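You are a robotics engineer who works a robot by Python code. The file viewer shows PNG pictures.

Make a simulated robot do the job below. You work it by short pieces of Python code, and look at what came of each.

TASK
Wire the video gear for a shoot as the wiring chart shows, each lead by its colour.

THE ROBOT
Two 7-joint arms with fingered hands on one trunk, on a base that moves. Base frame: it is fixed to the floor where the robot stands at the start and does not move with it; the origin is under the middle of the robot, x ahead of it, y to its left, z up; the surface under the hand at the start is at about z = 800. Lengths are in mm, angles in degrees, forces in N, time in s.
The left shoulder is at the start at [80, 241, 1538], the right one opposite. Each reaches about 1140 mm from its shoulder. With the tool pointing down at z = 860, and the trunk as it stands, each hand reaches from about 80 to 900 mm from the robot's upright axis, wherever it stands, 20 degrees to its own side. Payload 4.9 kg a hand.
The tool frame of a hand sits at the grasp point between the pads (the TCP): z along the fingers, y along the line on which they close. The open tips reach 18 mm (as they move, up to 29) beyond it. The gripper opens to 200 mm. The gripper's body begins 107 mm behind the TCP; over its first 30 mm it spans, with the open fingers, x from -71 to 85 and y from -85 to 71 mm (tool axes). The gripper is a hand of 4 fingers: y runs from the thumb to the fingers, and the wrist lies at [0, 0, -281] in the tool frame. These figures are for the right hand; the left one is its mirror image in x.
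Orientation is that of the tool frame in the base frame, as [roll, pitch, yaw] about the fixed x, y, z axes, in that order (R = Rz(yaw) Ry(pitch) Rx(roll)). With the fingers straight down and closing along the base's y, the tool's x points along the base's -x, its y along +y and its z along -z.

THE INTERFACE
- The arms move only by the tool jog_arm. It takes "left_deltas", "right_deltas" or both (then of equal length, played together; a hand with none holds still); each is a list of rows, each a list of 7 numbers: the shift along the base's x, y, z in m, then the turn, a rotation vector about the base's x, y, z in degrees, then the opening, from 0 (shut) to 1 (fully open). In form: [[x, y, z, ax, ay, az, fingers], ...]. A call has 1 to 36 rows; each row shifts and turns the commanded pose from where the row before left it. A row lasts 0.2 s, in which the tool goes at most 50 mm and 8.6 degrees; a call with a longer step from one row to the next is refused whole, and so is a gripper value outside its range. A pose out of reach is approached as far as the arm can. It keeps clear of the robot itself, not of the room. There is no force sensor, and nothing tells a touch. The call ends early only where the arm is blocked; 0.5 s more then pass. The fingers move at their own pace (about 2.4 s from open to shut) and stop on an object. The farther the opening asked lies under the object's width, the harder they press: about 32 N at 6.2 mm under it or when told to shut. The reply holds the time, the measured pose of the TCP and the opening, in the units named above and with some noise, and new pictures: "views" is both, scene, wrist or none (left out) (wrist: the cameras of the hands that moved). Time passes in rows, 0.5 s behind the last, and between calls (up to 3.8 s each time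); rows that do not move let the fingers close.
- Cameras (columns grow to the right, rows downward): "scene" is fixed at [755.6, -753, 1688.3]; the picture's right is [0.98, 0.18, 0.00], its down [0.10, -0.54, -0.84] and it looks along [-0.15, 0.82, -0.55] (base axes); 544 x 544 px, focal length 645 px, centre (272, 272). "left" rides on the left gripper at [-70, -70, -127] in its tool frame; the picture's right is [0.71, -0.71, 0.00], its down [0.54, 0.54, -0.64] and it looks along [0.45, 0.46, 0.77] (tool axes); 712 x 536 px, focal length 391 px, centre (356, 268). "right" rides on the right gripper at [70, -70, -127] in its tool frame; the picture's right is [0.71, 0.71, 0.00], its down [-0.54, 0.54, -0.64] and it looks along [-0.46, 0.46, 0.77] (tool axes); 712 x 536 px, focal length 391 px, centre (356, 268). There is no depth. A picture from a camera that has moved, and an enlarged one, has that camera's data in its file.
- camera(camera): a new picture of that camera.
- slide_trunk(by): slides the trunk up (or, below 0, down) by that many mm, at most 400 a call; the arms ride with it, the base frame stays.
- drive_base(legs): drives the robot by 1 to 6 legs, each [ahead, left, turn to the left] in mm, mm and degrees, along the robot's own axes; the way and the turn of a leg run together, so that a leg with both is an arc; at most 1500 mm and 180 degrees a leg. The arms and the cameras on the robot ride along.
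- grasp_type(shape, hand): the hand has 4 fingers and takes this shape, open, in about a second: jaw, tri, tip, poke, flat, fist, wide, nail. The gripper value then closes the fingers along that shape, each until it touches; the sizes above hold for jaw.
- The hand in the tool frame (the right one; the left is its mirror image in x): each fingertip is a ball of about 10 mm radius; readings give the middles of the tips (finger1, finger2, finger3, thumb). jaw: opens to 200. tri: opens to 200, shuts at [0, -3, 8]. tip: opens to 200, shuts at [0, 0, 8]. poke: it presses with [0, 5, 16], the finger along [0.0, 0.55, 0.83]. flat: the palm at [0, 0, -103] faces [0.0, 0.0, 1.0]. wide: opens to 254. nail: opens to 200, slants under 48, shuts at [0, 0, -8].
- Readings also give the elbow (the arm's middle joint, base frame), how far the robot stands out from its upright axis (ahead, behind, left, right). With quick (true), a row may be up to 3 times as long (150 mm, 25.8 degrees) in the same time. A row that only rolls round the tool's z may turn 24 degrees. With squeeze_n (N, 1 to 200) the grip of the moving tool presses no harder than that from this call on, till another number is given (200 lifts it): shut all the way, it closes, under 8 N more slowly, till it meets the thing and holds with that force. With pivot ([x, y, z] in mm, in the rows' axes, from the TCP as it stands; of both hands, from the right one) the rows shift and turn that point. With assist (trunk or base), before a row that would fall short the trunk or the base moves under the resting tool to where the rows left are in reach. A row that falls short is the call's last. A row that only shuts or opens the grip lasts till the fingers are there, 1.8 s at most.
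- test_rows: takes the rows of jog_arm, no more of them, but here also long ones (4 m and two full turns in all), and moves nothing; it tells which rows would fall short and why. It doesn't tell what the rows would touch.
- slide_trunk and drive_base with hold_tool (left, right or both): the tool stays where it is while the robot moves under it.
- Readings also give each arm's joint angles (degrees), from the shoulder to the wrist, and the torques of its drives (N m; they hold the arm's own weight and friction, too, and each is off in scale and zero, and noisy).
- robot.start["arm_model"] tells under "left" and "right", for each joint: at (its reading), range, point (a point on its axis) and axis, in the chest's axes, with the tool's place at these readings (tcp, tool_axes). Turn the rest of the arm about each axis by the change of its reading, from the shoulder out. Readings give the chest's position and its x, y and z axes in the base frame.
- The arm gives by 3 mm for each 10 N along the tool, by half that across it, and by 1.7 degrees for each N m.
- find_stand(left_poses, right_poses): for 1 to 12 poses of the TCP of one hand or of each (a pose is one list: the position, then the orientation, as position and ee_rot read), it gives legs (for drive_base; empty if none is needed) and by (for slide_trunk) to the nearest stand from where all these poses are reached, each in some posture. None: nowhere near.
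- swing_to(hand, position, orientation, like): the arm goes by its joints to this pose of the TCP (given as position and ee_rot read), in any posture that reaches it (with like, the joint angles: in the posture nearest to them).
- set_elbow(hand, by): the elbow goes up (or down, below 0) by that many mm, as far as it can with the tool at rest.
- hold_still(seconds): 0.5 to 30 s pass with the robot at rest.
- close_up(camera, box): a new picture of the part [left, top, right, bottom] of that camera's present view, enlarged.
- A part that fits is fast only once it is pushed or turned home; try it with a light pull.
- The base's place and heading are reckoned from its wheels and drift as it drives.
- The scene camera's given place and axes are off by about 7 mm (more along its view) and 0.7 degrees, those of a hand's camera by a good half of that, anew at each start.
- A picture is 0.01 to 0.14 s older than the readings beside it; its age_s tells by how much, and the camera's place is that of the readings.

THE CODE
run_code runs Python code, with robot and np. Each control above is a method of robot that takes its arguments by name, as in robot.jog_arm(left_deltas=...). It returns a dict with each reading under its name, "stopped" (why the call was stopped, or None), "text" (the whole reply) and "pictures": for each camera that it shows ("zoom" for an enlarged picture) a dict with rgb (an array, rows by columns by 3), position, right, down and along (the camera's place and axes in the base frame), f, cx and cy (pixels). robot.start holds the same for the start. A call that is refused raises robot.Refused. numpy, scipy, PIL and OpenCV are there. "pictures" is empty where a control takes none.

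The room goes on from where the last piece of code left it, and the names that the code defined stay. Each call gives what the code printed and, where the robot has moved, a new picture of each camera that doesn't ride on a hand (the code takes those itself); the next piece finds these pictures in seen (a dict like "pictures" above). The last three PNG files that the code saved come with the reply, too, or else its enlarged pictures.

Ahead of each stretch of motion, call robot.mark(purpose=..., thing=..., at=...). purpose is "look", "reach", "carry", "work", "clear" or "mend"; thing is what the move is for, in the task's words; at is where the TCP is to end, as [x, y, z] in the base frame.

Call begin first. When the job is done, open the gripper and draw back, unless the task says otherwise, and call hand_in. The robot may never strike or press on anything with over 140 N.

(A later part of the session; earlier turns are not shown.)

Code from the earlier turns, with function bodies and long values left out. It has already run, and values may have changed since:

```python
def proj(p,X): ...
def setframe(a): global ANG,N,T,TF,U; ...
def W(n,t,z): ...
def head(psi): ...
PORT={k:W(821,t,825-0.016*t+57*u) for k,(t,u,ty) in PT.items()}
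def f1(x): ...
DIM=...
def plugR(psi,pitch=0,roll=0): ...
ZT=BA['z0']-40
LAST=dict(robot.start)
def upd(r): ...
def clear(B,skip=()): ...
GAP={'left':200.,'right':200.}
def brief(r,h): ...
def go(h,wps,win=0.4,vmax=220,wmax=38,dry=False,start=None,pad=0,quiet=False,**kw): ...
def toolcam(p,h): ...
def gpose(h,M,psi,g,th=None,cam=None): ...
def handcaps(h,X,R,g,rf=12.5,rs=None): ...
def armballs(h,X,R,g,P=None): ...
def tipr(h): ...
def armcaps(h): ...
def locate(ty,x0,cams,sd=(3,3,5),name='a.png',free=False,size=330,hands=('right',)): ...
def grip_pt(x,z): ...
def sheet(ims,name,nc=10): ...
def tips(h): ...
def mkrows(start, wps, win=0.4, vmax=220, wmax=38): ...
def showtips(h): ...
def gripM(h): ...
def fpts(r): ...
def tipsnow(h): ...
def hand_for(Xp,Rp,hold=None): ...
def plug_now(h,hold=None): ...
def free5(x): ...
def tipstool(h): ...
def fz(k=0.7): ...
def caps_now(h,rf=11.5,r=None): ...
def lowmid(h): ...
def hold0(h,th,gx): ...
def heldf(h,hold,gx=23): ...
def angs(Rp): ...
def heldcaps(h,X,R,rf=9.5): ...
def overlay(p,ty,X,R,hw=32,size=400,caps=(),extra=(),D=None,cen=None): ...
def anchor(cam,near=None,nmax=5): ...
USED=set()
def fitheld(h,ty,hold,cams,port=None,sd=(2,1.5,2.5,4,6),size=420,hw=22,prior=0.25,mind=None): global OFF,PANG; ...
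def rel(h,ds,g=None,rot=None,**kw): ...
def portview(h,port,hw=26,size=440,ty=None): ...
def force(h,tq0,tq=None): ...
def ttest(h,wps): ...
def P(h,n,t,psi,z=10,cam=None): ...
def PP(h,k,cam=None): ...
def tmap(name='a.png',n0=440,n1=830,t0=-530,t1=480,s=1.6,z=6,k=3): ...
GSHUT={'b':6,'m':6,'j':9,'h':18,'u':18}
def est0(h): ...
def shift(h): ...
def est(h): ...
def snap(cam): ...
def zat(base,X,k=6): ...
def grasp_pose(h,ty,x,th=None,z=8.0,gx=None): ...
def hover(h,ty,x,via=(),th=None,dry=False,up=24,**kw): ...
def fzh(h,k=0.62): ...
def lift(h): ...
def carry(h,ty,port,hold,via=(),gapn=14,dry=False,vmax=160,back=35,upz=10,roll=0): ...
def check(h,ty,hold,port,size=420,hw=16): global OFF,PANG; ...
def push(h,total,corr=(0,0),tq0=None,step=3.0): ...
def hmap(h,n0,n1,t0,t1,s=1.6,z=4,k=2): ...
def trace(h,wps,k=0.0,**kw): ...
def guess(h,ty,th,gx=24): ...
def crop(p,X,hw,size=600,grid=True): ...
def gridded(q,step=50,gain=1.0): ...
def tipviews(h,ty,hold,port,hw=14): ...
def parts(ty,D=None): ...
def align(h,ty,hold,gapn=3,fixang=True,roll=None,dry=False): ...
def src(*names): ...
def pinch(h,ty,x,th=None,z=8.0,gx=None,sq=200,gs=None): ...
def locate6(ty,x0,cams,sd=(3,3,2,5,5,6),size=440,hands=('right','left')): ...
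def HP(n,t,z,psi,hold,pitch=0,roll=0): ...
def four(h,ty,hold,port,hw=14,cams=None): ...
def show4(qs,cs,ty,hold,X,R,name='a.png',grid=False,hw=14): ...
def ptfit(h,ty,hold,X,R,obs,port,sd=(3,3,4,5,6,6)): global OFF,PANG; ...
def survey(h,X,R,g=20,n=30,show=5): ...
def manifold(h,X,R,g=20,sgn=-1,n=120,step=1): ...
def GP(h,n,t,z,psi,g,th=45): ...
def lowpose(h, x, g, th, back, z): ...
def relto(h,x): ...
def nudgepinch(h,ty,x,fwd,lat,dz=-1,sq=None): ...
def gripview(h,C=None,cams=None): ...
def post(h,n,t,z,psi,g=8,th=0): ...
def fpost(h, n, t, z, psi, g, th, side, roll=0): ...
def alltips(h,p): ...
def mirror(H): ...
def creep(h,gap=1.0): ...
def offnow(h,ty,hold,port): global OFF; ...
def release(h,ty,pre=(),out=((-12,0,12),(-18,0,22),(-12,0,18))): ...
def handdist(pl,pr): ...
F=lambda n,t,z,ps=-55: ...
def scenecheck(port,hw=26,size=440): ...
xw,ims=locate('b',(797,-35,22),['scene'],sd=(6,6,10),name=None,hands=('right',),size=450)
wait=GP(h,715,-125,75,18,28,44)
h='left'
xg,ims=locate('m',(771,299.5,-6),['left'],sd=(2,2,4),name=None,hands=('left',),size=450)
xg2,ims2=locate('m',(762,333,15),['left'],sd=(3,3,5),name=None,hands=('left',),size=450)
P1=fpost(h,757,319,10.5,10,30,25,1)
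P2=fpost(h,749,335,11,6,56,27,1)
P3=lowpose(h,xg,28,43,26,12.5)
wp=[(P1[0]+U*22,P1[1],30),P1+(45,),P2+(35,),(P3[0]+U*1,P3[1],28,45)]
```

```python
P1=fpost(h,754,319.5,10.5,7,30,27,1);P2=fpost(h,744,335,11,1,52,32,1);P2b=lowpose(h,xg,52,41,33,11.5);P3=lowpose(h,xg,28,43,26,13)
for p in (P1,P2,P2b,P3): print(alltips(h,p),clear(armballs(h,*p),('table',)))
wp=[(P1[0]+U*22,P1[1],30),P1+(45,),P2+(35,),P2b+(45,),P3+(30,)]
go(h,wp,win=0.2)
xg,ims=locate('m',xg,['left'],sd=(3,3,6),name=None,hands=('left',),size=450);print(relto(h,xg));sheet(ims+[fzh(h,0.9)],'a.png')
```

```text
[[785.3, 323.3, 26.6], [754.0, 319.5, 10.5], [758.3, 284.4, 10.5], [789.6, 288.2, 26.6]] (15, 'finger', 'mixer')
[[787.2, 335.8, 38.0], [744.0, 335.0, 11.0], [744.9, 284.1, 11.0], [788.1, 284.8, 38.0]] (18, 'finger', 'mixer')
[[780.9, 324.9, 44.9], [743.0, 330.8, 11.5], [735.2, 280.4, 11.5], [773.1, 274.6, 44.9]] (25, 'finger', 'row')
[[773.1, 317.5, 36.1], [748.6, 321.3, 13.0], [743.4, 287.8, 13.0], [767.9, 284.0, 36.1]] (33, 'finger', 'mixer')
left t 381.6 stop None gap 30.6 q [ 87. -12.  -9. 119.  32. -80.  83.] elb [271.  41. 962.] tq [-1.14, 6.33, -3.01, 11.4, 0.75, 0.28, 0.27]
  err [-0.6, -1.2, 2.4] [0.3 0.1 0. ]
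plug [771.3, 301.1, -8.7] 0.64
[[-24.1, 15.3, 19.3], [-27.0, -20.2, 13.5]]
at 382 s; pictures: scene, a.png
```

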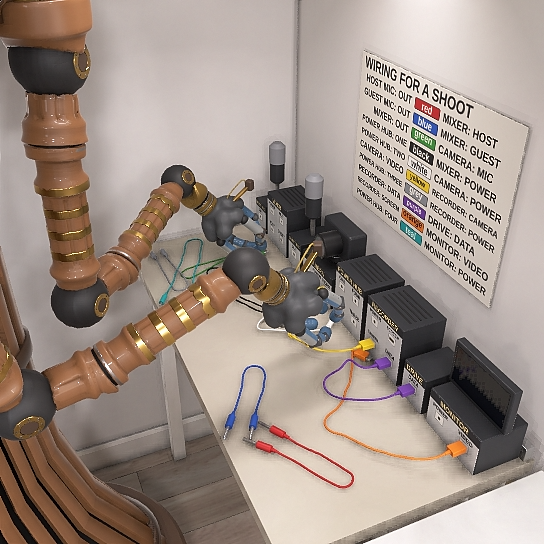

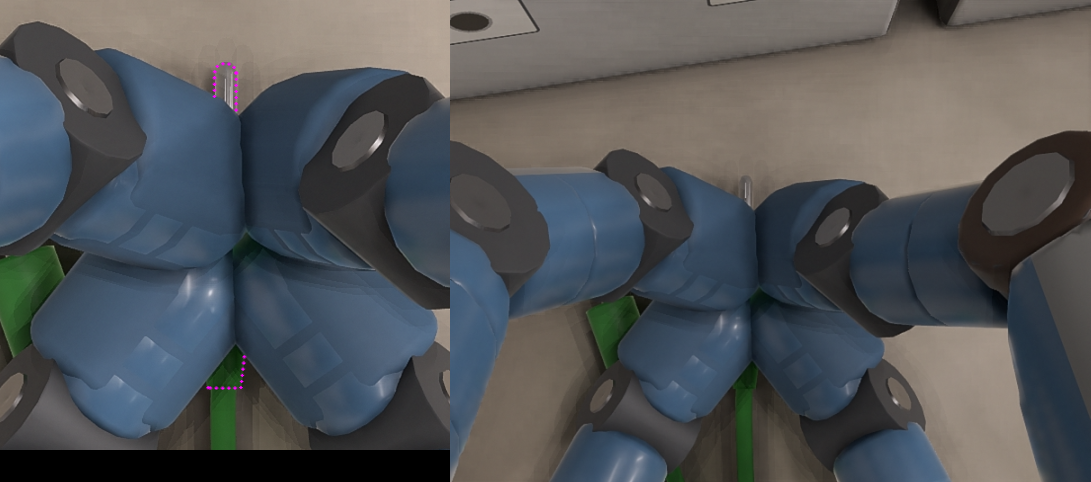

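```python
robot.mark(purpose='mend',thing='green lead plug',at=[float(v) for v in est(h)[0]+U*4])
rel(h,[[0,0,4,0,0,0,32],[0,0,1,0,0,0,32]])
xg,ims=locate('m',xg,['left'],sd=(3,3,6),name=None,hands=('left',),size=450);print(relto(h,xg))
sheet(ims+[fzh(h,0.9),zat(snap('scene'),W(745,320,ZT),6)['rgb']],'a.png')
```

```text
left t 382.9 stop None gap 32.6 tq [0.65, 6.73, -0.93, 11.02, 0.22, 0.23, 0.29] 
  tips [[-24.9, 0.5, 7.7], [-2.3, 28.0, 8.8], [25.8, -0.1, 7.8], [-0.3, -26.0, 7.8]]
plug [772.0, 300.5, -8.8] 0.78
[[-26.3, 19.0, 17.8], [-27.0, -20.7, 18.4]]
at 383 s; pictures: scene, a.png
```

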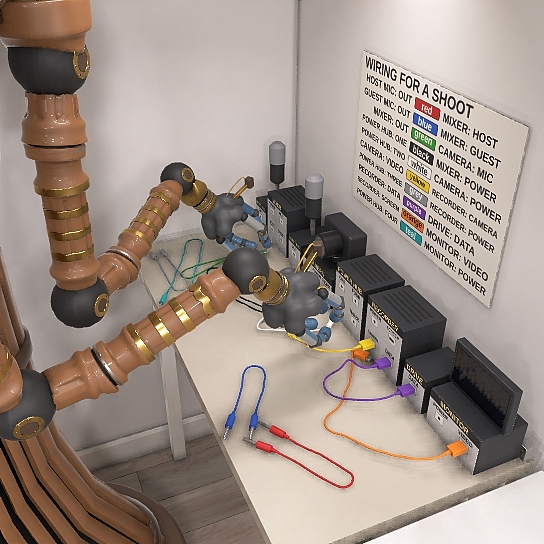

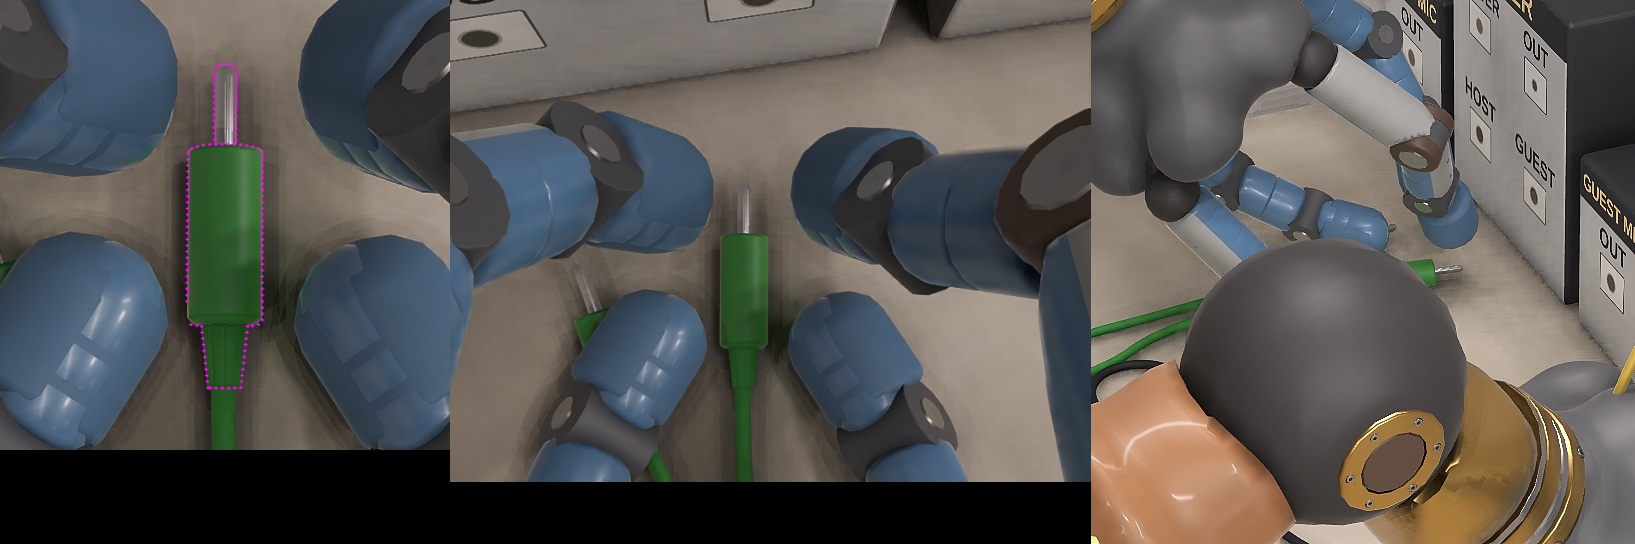

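```python
X,R=est(h);ps=-8.8
FL=lambda n,t,z: fpost(h,n,t,z,ps,32,43,1)
go(h,[(X+U*4,R,32,30),FL(764,317.8,21)+(50,),FL(764,317.5,10.5)+(35,),FL(760,296,10.5)+(35,)],win=0.2)
xg,ims=locate('m',(769,281,-12),['left'],sd=(4,4,10),name=None,hands=('left',),size=450);print(relto(h,xg))
sheet(ims+[fzh(h,0.9)],'a.png')
```

```text
left t 385.1 stop None gap 32.8 q [ 87. -14. -12. 119.  30. -78.  85.] elb [267.  30. 965.] tq [0.82, 5.69, -0.44, 10.83, 0.03, 0.14, 0.24]
  err [-1.0, 0.8, 0.3] [0.3 0.1 0. ]
plug [765.1, 277.8, -20.5] 0.79
[[-12.5, 15.3, 9.8], [-5.0, -20.2, 11.1]]
at 385 s; pictures: scene, a.png
```

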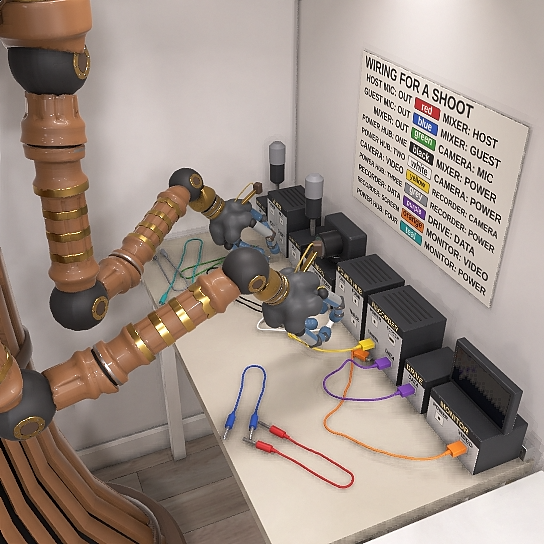

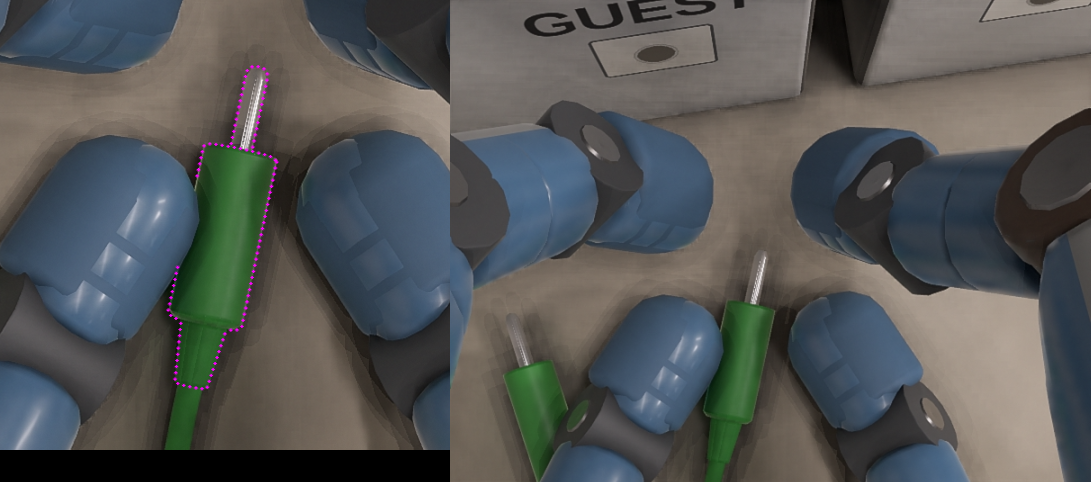

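```python
def seatpinch(h,ty,x,th=43,back=26.5,pre=6.5,down=4.0,sq=18,psi=None,g=None):
    g=g or GAP[h];ps=x[2] if psi is None else psi
    M=W(x[0],x[1],ZT)-back*head(x[2])
    go(h,[gpose(h,M+U*12,ps,g,th)+(45,),gpose(h,M+U*pre,ps,g,th)+(25,)],win=0.2,quiet=True);print('  down',relto(h,x),LAST[h+'_joint torques']);ims=[fzh(h,0.7)]
    rel(h,[[0,0,-down*0.6],[0,0,-down*0.4],[0,0,0]],GSHUT[ty],squeeze_n=sq);print('  shut',relto(h,x))
    X,R=est(h);return ims+[zat(snap(h),X+R@lowmid(h),3)['rgb']]
robot.mark(purpose='reach',thing='green lead plug',at=[float(v) for v in lowpose(h,xg,32,43,26,7)[0]])
ims=seatpinch(h,'m',xg,psi=-14,back=27)
sheet(ims,'a.png')
```

```text
down [[-27.9, 16.5, 10.6], [-24.2, -18.2, 11.2]] [-0.73, 6.03, -1.46, 9.56, -0.39, 0.22, 0.23]
left t 387.6 stop None gap 18.9 tq [-1.25, 8.34, -2.78, 14.17, 1.57, 0.89, 0.19] 
  tips [[-9.8, -0.3, 3.2], [-3.9, 13.1, 4.9], [12.4, -3.5, 5.0], [-0.1, -13.1, 3.1]]
  shut [[-20.6, 11.7, 11.2], [-17.8, -11.3, 11.5]]
at 389 s; pictures: scene, a.png
```

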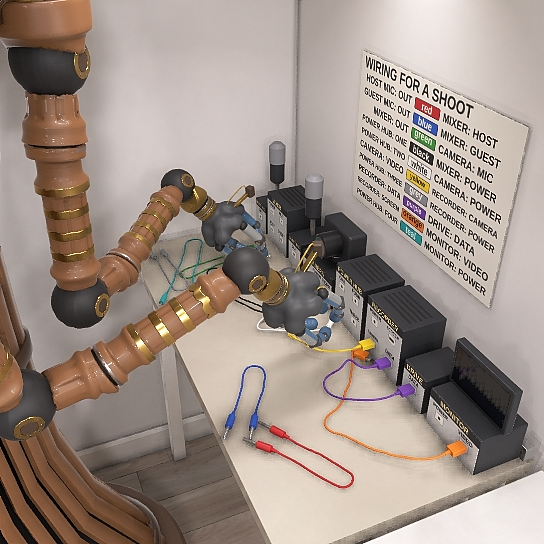

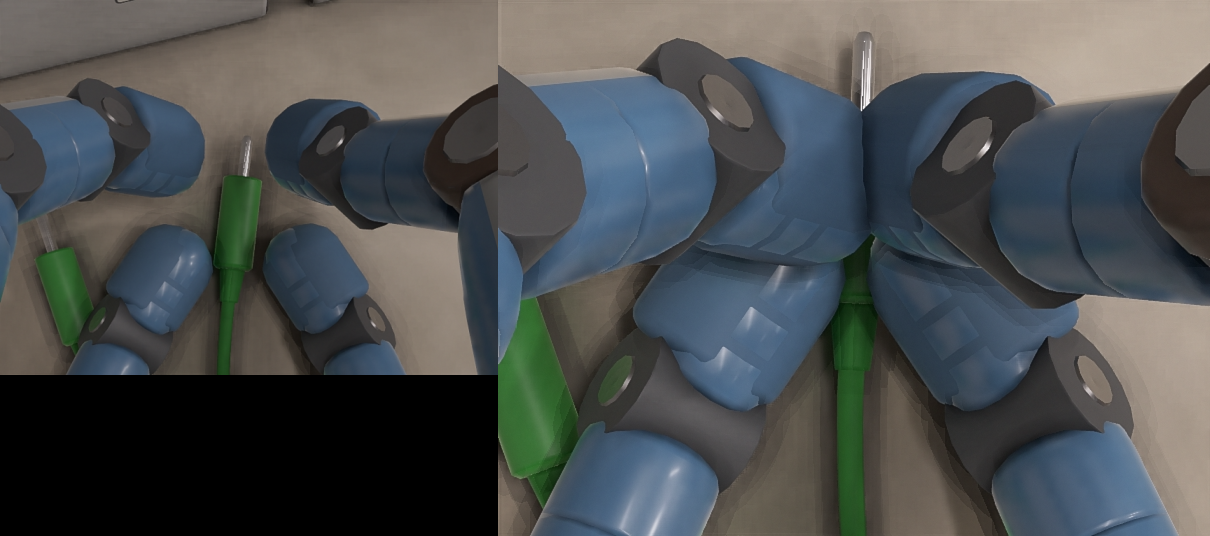

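```python
X,R=est(h);Hm=(R.T@(W(766,279,ZT+6)+head(-14)*1.5-X),R.T@plugR(-14,0))
Xt,Rt=hand_for(PORT['cam_mic']-N*(14+14),plugR(0),Hm)
robot.mark(purpose='carry',thing='green lead plug',at=[float(v) for v in Xt])
r=go(h,[(X+U*10,R,6,30),(X+U*45-N*10,R,6,80)],win=0.2);print(r['left_fingertips'])
X,R=est(h);sheet([zat(snap(h),X+R@lowmid(h),3)['rgb']],'a.png')
```

```text
left t 392.9 stop None gap 18.9 q [ 87. -12.  -8. 123.  35. -87.  81.] elb [273.  44. 962.] tq [-0.99, 9.73, -2.86, 14.55, 1.56, 0.99, 0.14]
  err [0.7, -1.2, -0.5] [-0.   0.1  0.1]
[[-9.1, -0.8, 2.5], [-3.9, 13.1, 4.9], [12.4, -3.5, 5.0], [-0.1, -13.1, 3.1]]
at 394 s; pictures: scene, a.png
```

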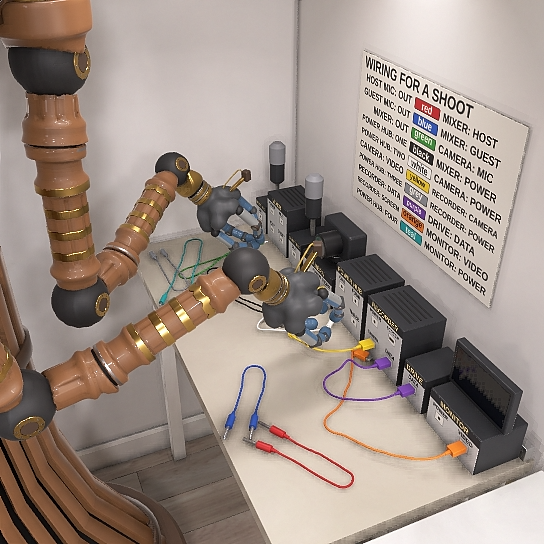

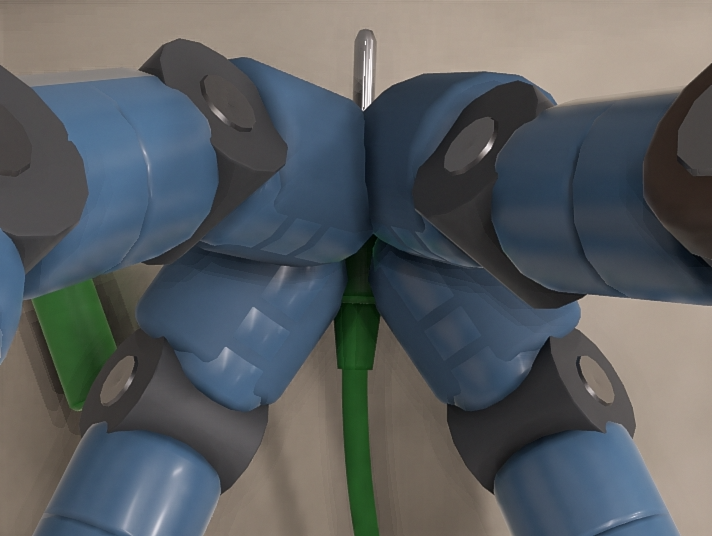

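```python
def go2(wl,wr,win=0.4,vmax=200,wmax=38,**kw):
    rl,pl=mkrows(est('left')+(GAP['left'],),wl,win,vmax,wmax);rr_,pr=mkrows(est('right')+(GAP['right'],),wr,win,vmax,wmax);n=max(len(rl),len(rr_))
    rl+=[[0,0,0,0,0,0,rl[-1][6]]]*(n-len(rl));rr_+=[[0,0,0,0,0,0,rr_[-1][6]]]*(n-len(rr_))
    for i in range(0,n,36):
        r=upd(robot.jog_arm(left_deltas=rl[i:i+36],right_deltas=rr_[i:i+36],**kw))
        if r['stopped']: break
    GAP['left']=pl[-1][2];GAP['right']=pr[-1][2];brief(r,'left');brief(r,'right');return r
wl=[HP(745,190,55,-6,Hm)+(6,),(Xt-N*22+U*5,Rt,6),(Xt,Rt,6,60)];wr=[GP('right',680,-290,90,18,28,44)]
trace(h,wl)
r=go2(wl,wr,vmax=150);print(r['left_fingertips'])
qs,cs,Xh,Rh=four(h,'m',Hm,'cam_mic');show4(qs,cs,'m',Hm,Xh,Rh,grid=True)
```

```text
8 rows; q [ 83. -26. -28. 129.   8. -67. 106.] err 0 elbow t [46, 12, -42, -52, -46] clear (27, 'finger', 'row')
   ['every row is in reach']
left t 400.3 stop None gap 18.9 q [ 86. -28. -28. 129.  10. -67. 103.] elb [209. -60. 995.] tq [-1.15, 0.04, -5.1, 15.12, 1.0, 1.49, 0.17]
right t 400.3 stop None gap 27.8 q [-74.   6.  48. 112.  14. -76. 110.] elb [ 112. -284.  967.] tq [0.45, 16.6, -1.11, 19.0, 0.94, 1.06, 0.03]
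[[-9.1, -0.8, 2.5], [-3.9, 13.1, 4.9], [11.9, -3.3, 4.8], [-0.1, -13.1, 3.1]]
at 405 s; pictures: scene, a.png
```

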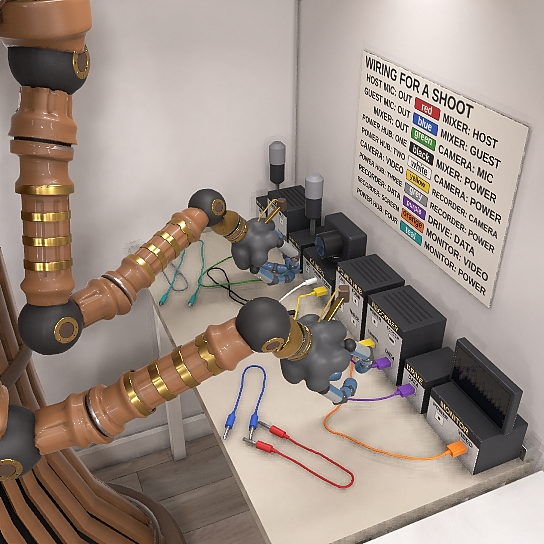

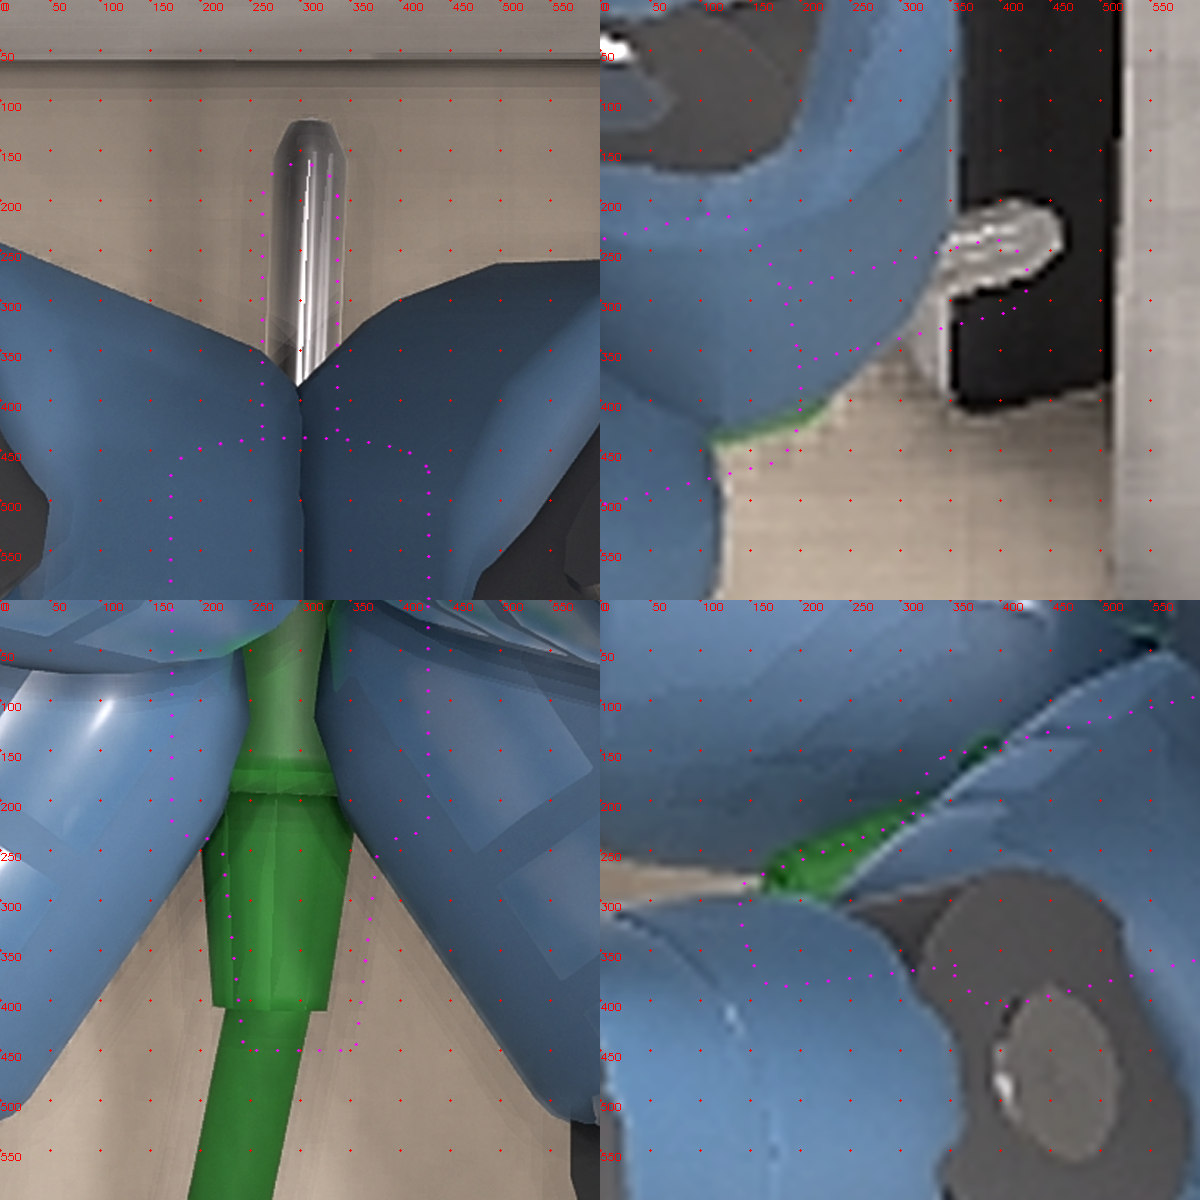

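```python
qs,cs,Xh,Rh=four('left','m',Hm,'cam_mic')
print(DIM['m'])
Hm1=ptfit('left','m',Hm,Xh,Rh,[(qs[0],(14,0,0),(310,120),5),(qs[0],[(0,0,0),(14,0,0)],(301,340),4),(qs[1],(14,0,0),(461,232),5),(qs[1],[(0,0,0),(14,0,0)],(345,262),4),(qs[2],(-37.6,0,0),(270,408),12)],'cam_mic')
show4(qs,cs,'m',Hm1,Xh,Rh,grid=True)
```

```text
{'L': 28, 'W': 12, 'H': 12, 'pl': 14, 'pw': 3.5, 'ph': 3.5}
x [1.7, 0.9, 0.6, -2.0, 2.0, 0.0] res [-0.1, -0.1, -0.2, -0.3, 0.2, 0.1, 0.0, -0.3] sd [0.2, 0.3, 1.7, 0.7, 2.9, 6.0] 
tip-port [-14.5, 1.5, 0.5] [-2.3, 2.2, 0.2]
at 412 s; pictures: a.png
```

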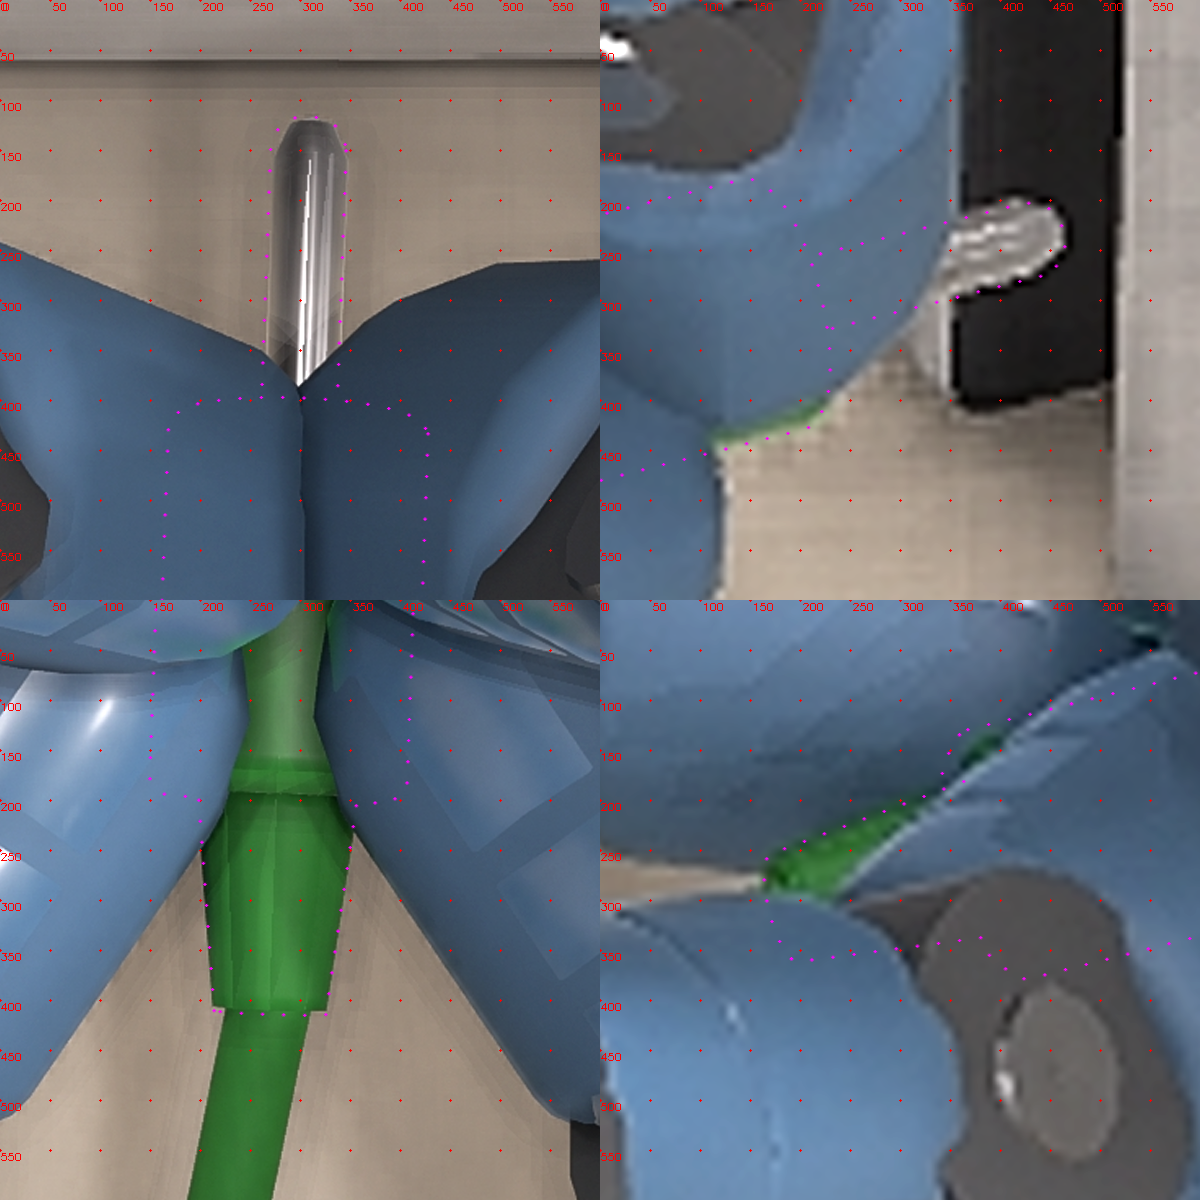

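```python
robot.mark(purpose='carry',thing='green lead plug into the camera mic socket',at=[float(v) for v in est('left')[0]+N*30])
Hm=Hm1
align('left','m',Hm,3.0)
ims=check('left','m',Hm,'cam_mic',size=600);sheet(ims,'a.png')
print(LAST['left_joint angles'],f1(np.array(LAST['left_elbow'])@TF))
```

```text
check [0.0, 0.0, 0.0] 0 tip-port [-1.9, 0.7, 1.9] [-0.0, -0.0, -0.1]
[86.8, -25.2, -32.4, 128.4, 4.2, -68.9, 109.1] [223.0, -52.4, 989.6]
at 419 s; pictures: scene, a.png
```

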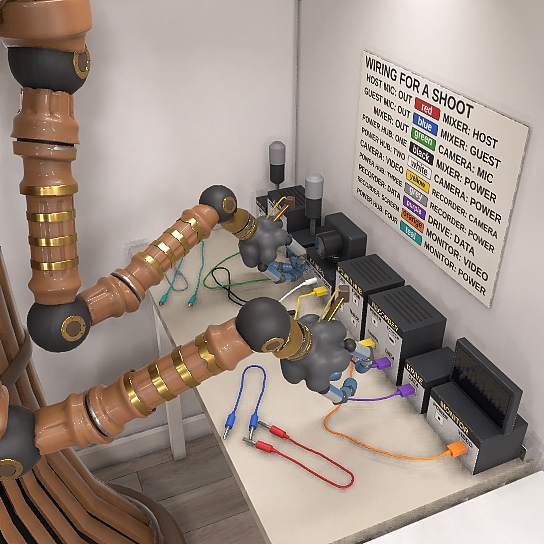

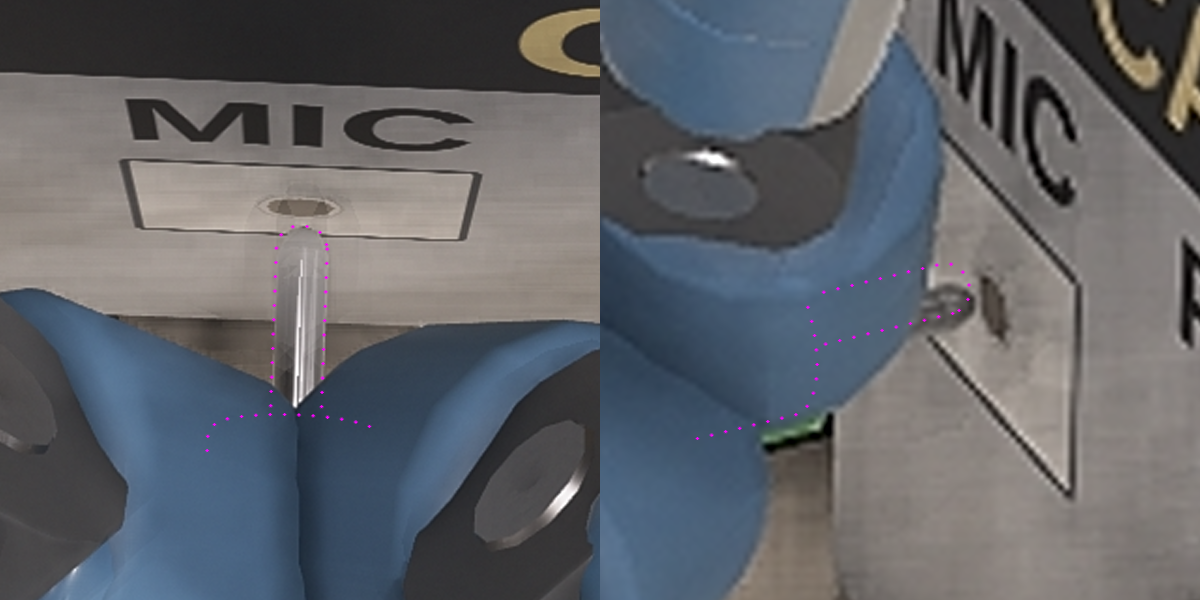

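```python
def two(h,port,hw=8,name='a.png'):
    qs=[]
    for c in (h,'scene'):
        b=snap(c);p=zat(b,PORT[port]-N*3,6);qs.append(crop(p,PORT[port]-N*3,hw))
    sheet([gridded(q,gain=1.15) for q in qs],name,nc=2);return qs
def direct(qs,port,pairs):
    # pairs: per camera ((hole u,v),(tip u,v)); solves tip-hole in table frame
    global OFF
    A=[];y=[]
    for q,(hh,tt) in zip(qs,pairs):
        p0=proj(q,PORT[port]);J=np.array([proj(q,PORT[port]+TF[:,i])-p0 for i in range(3)]).T
        A.append(J);y.append(np.array(tt,float)-np.array(hh,float))
    A=np.vstack(A);y=np.concatenate(y);x=np.linalg.lstsq(A,y,rcond=None)[0];OFF=x
    print('tip-hole',np.round(x,2),'res',f1(A@x-y),'sd/3px',np.round(3*np.sqrt(np.diag(np.linalg.inv(A.T@A))),2));return x
q2=two('left','cam_mic')
print([f1(proj(q,PORT['cam_mic'])) for q in q2])
```

```text
[[304.0, 188.2], [401.2, 275.5]]
at 422 s; pictures: a.png
```

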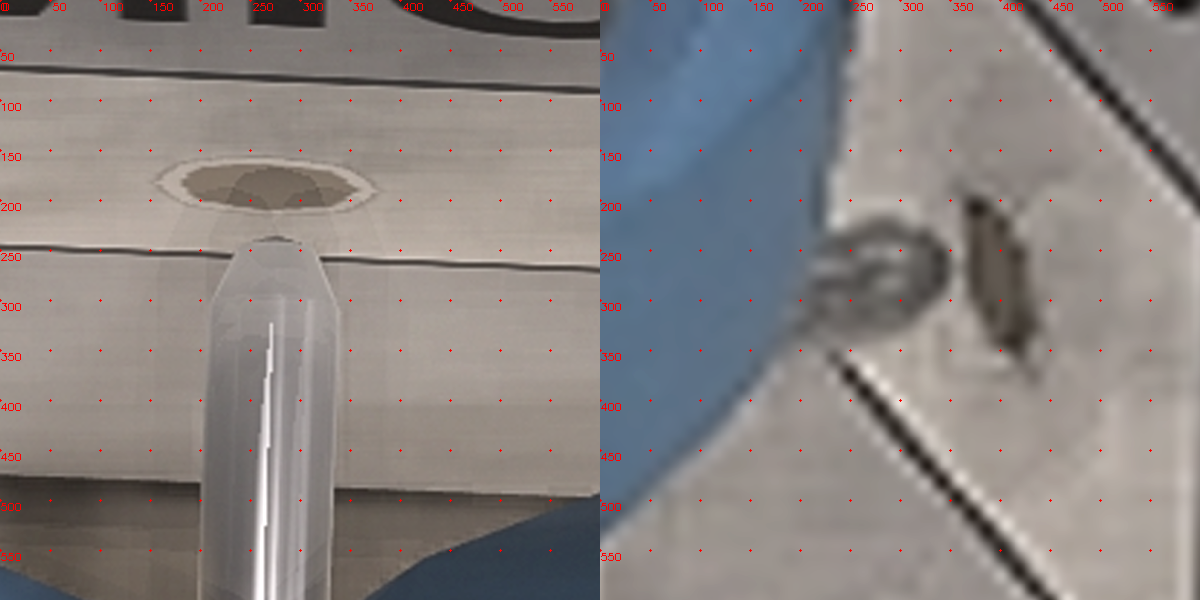

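```python
direct(q2,'cam_mic',[((268,185),(276,247)),((398,276),(340,268))])
```

```text
tip-hole [-1.9 -0.3  0.9] res [0.1, -0.3, -0.3, 0.1] sd/3px [0.1 0.1 0.1]
at 422 s; pictures: none, as the robot has not moved
```

```python
robot.mark(purpose='work',thing='push the green plug into the camera mic socket',at=[float(v) for v in est('left')[0]+N*18])
TQ0=LAST['left_joint torques'];X0=est('left')[0]
push('left',21,corr=(0.3,-0.9))
print(f1((est('left')[0]-X0)@TF))
ims=check('left','m',Hm,'cam_mic',size=600);sheet(ims,'a.png')
```

```text
left t 426.8 stop None gap 18.1 tq [-1.55, 4.79, -7.82, 14.98, 1.87, 3.81, 0.15] 
  tips [[-8.2, -0.7, 3.1], [-3.3, 12.5, 4.4], [11.9, -3.3, 4.8], [0.9, -11.1, 4.4]]
  force [13.5, 0.5, -2.4]
[18.2, -1.2, -0.5]
check [0.0, 0.0, 0.0] 0 tip-port [16.2, -0.5, 1.3] [-0.0, -0.3, -0.1]
at 431 s; pictures: scene, a.png
```

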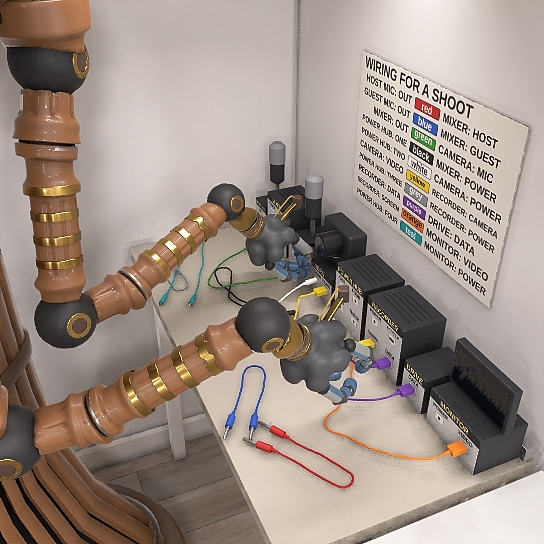

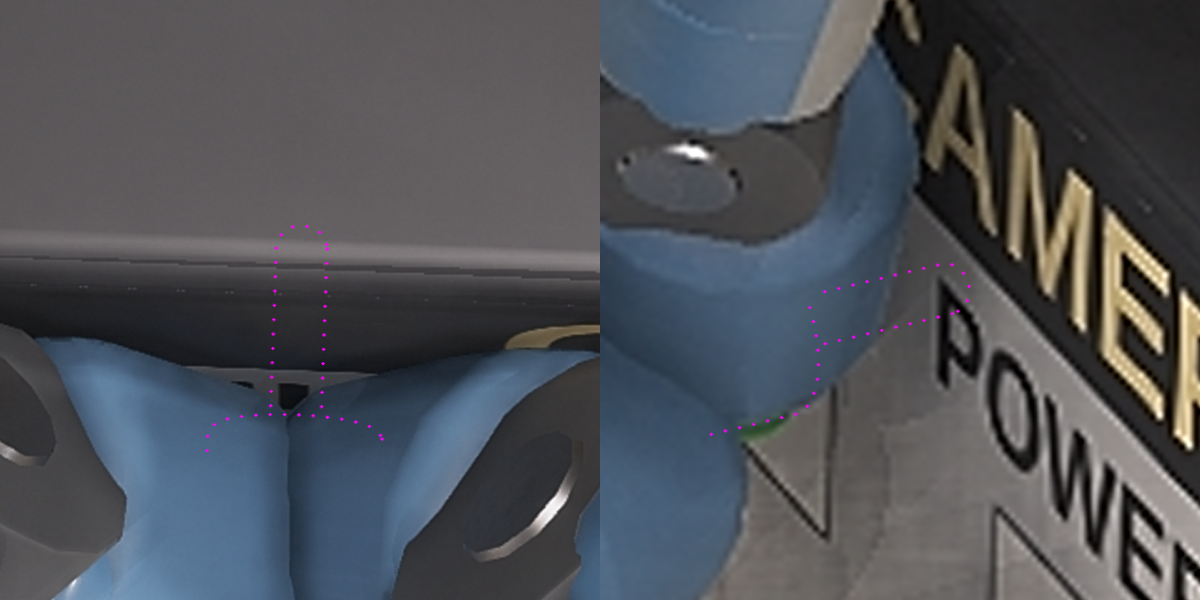

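```python
ims=[]
for c in ('left','scene'):
    b=snap(c);C=PORT['cam_mic']-N*22;p=zat(b,C,4 if c=='left' else 6)
    ims.append(overlay(p,'m',PORT['cam_mic'],plugR(0),hw=26,size=600,cen=C))
sheet(ims,'a.png')
```

```text
at 434 s; pictures: a.png
```

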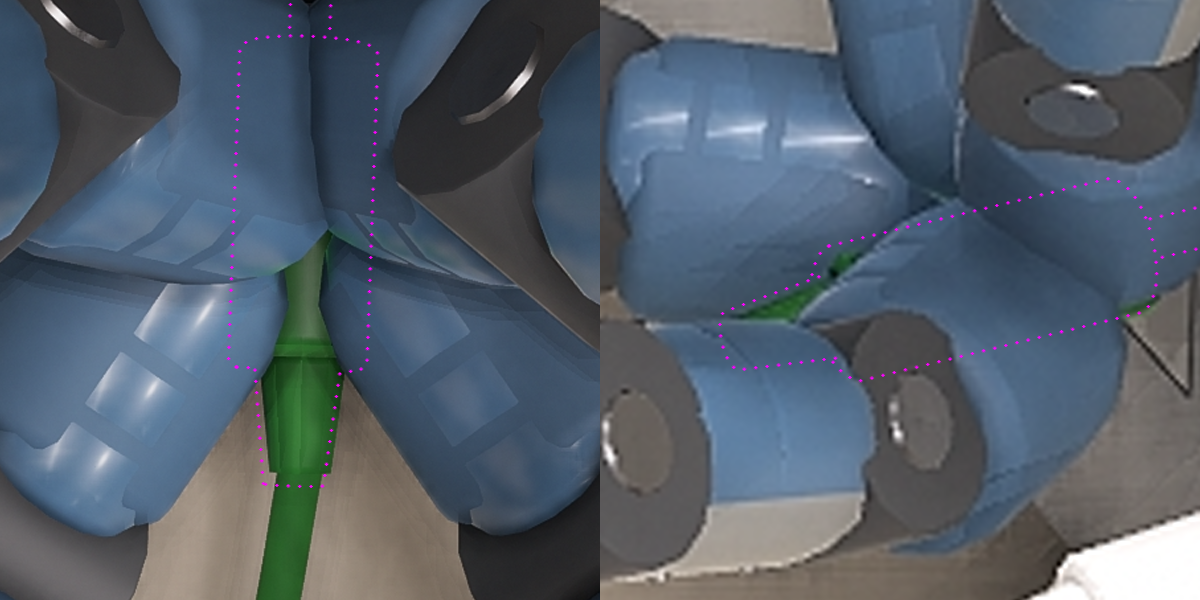

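```python
robot.mark(purpose='clear',thing='green plug in the camera mic socket',at=[float(v) for v in est('left')[0]+TF@np.array([-58,-20,50])])
release('left','m',pre=[(-3,0.3,0)],out=((-12,-4,12),(-16,-10,20),(-10,-10,12)))
USED.add('cam_mic') if isinstance(USED,set) else USED.append('cam_mic')
ims=portview('left','cam_mic',size=500)+portview('left','cam_power',size=500);sheet(ims,'a.png',nc=2)
```

```text
left t 438.3 stop None gap 26.9 tq [-0.63, -2.1, -5.53, 14.4, 0.91, 1.45, 0.08] 
  tips [[-23.4, 1.1, 8.0], [0.0, 24.6, 9.0], [23.4, -0.2, 7.6], [0.1, -22.1, 8.1]]
at 438 s; pictures: scene, a.png
```

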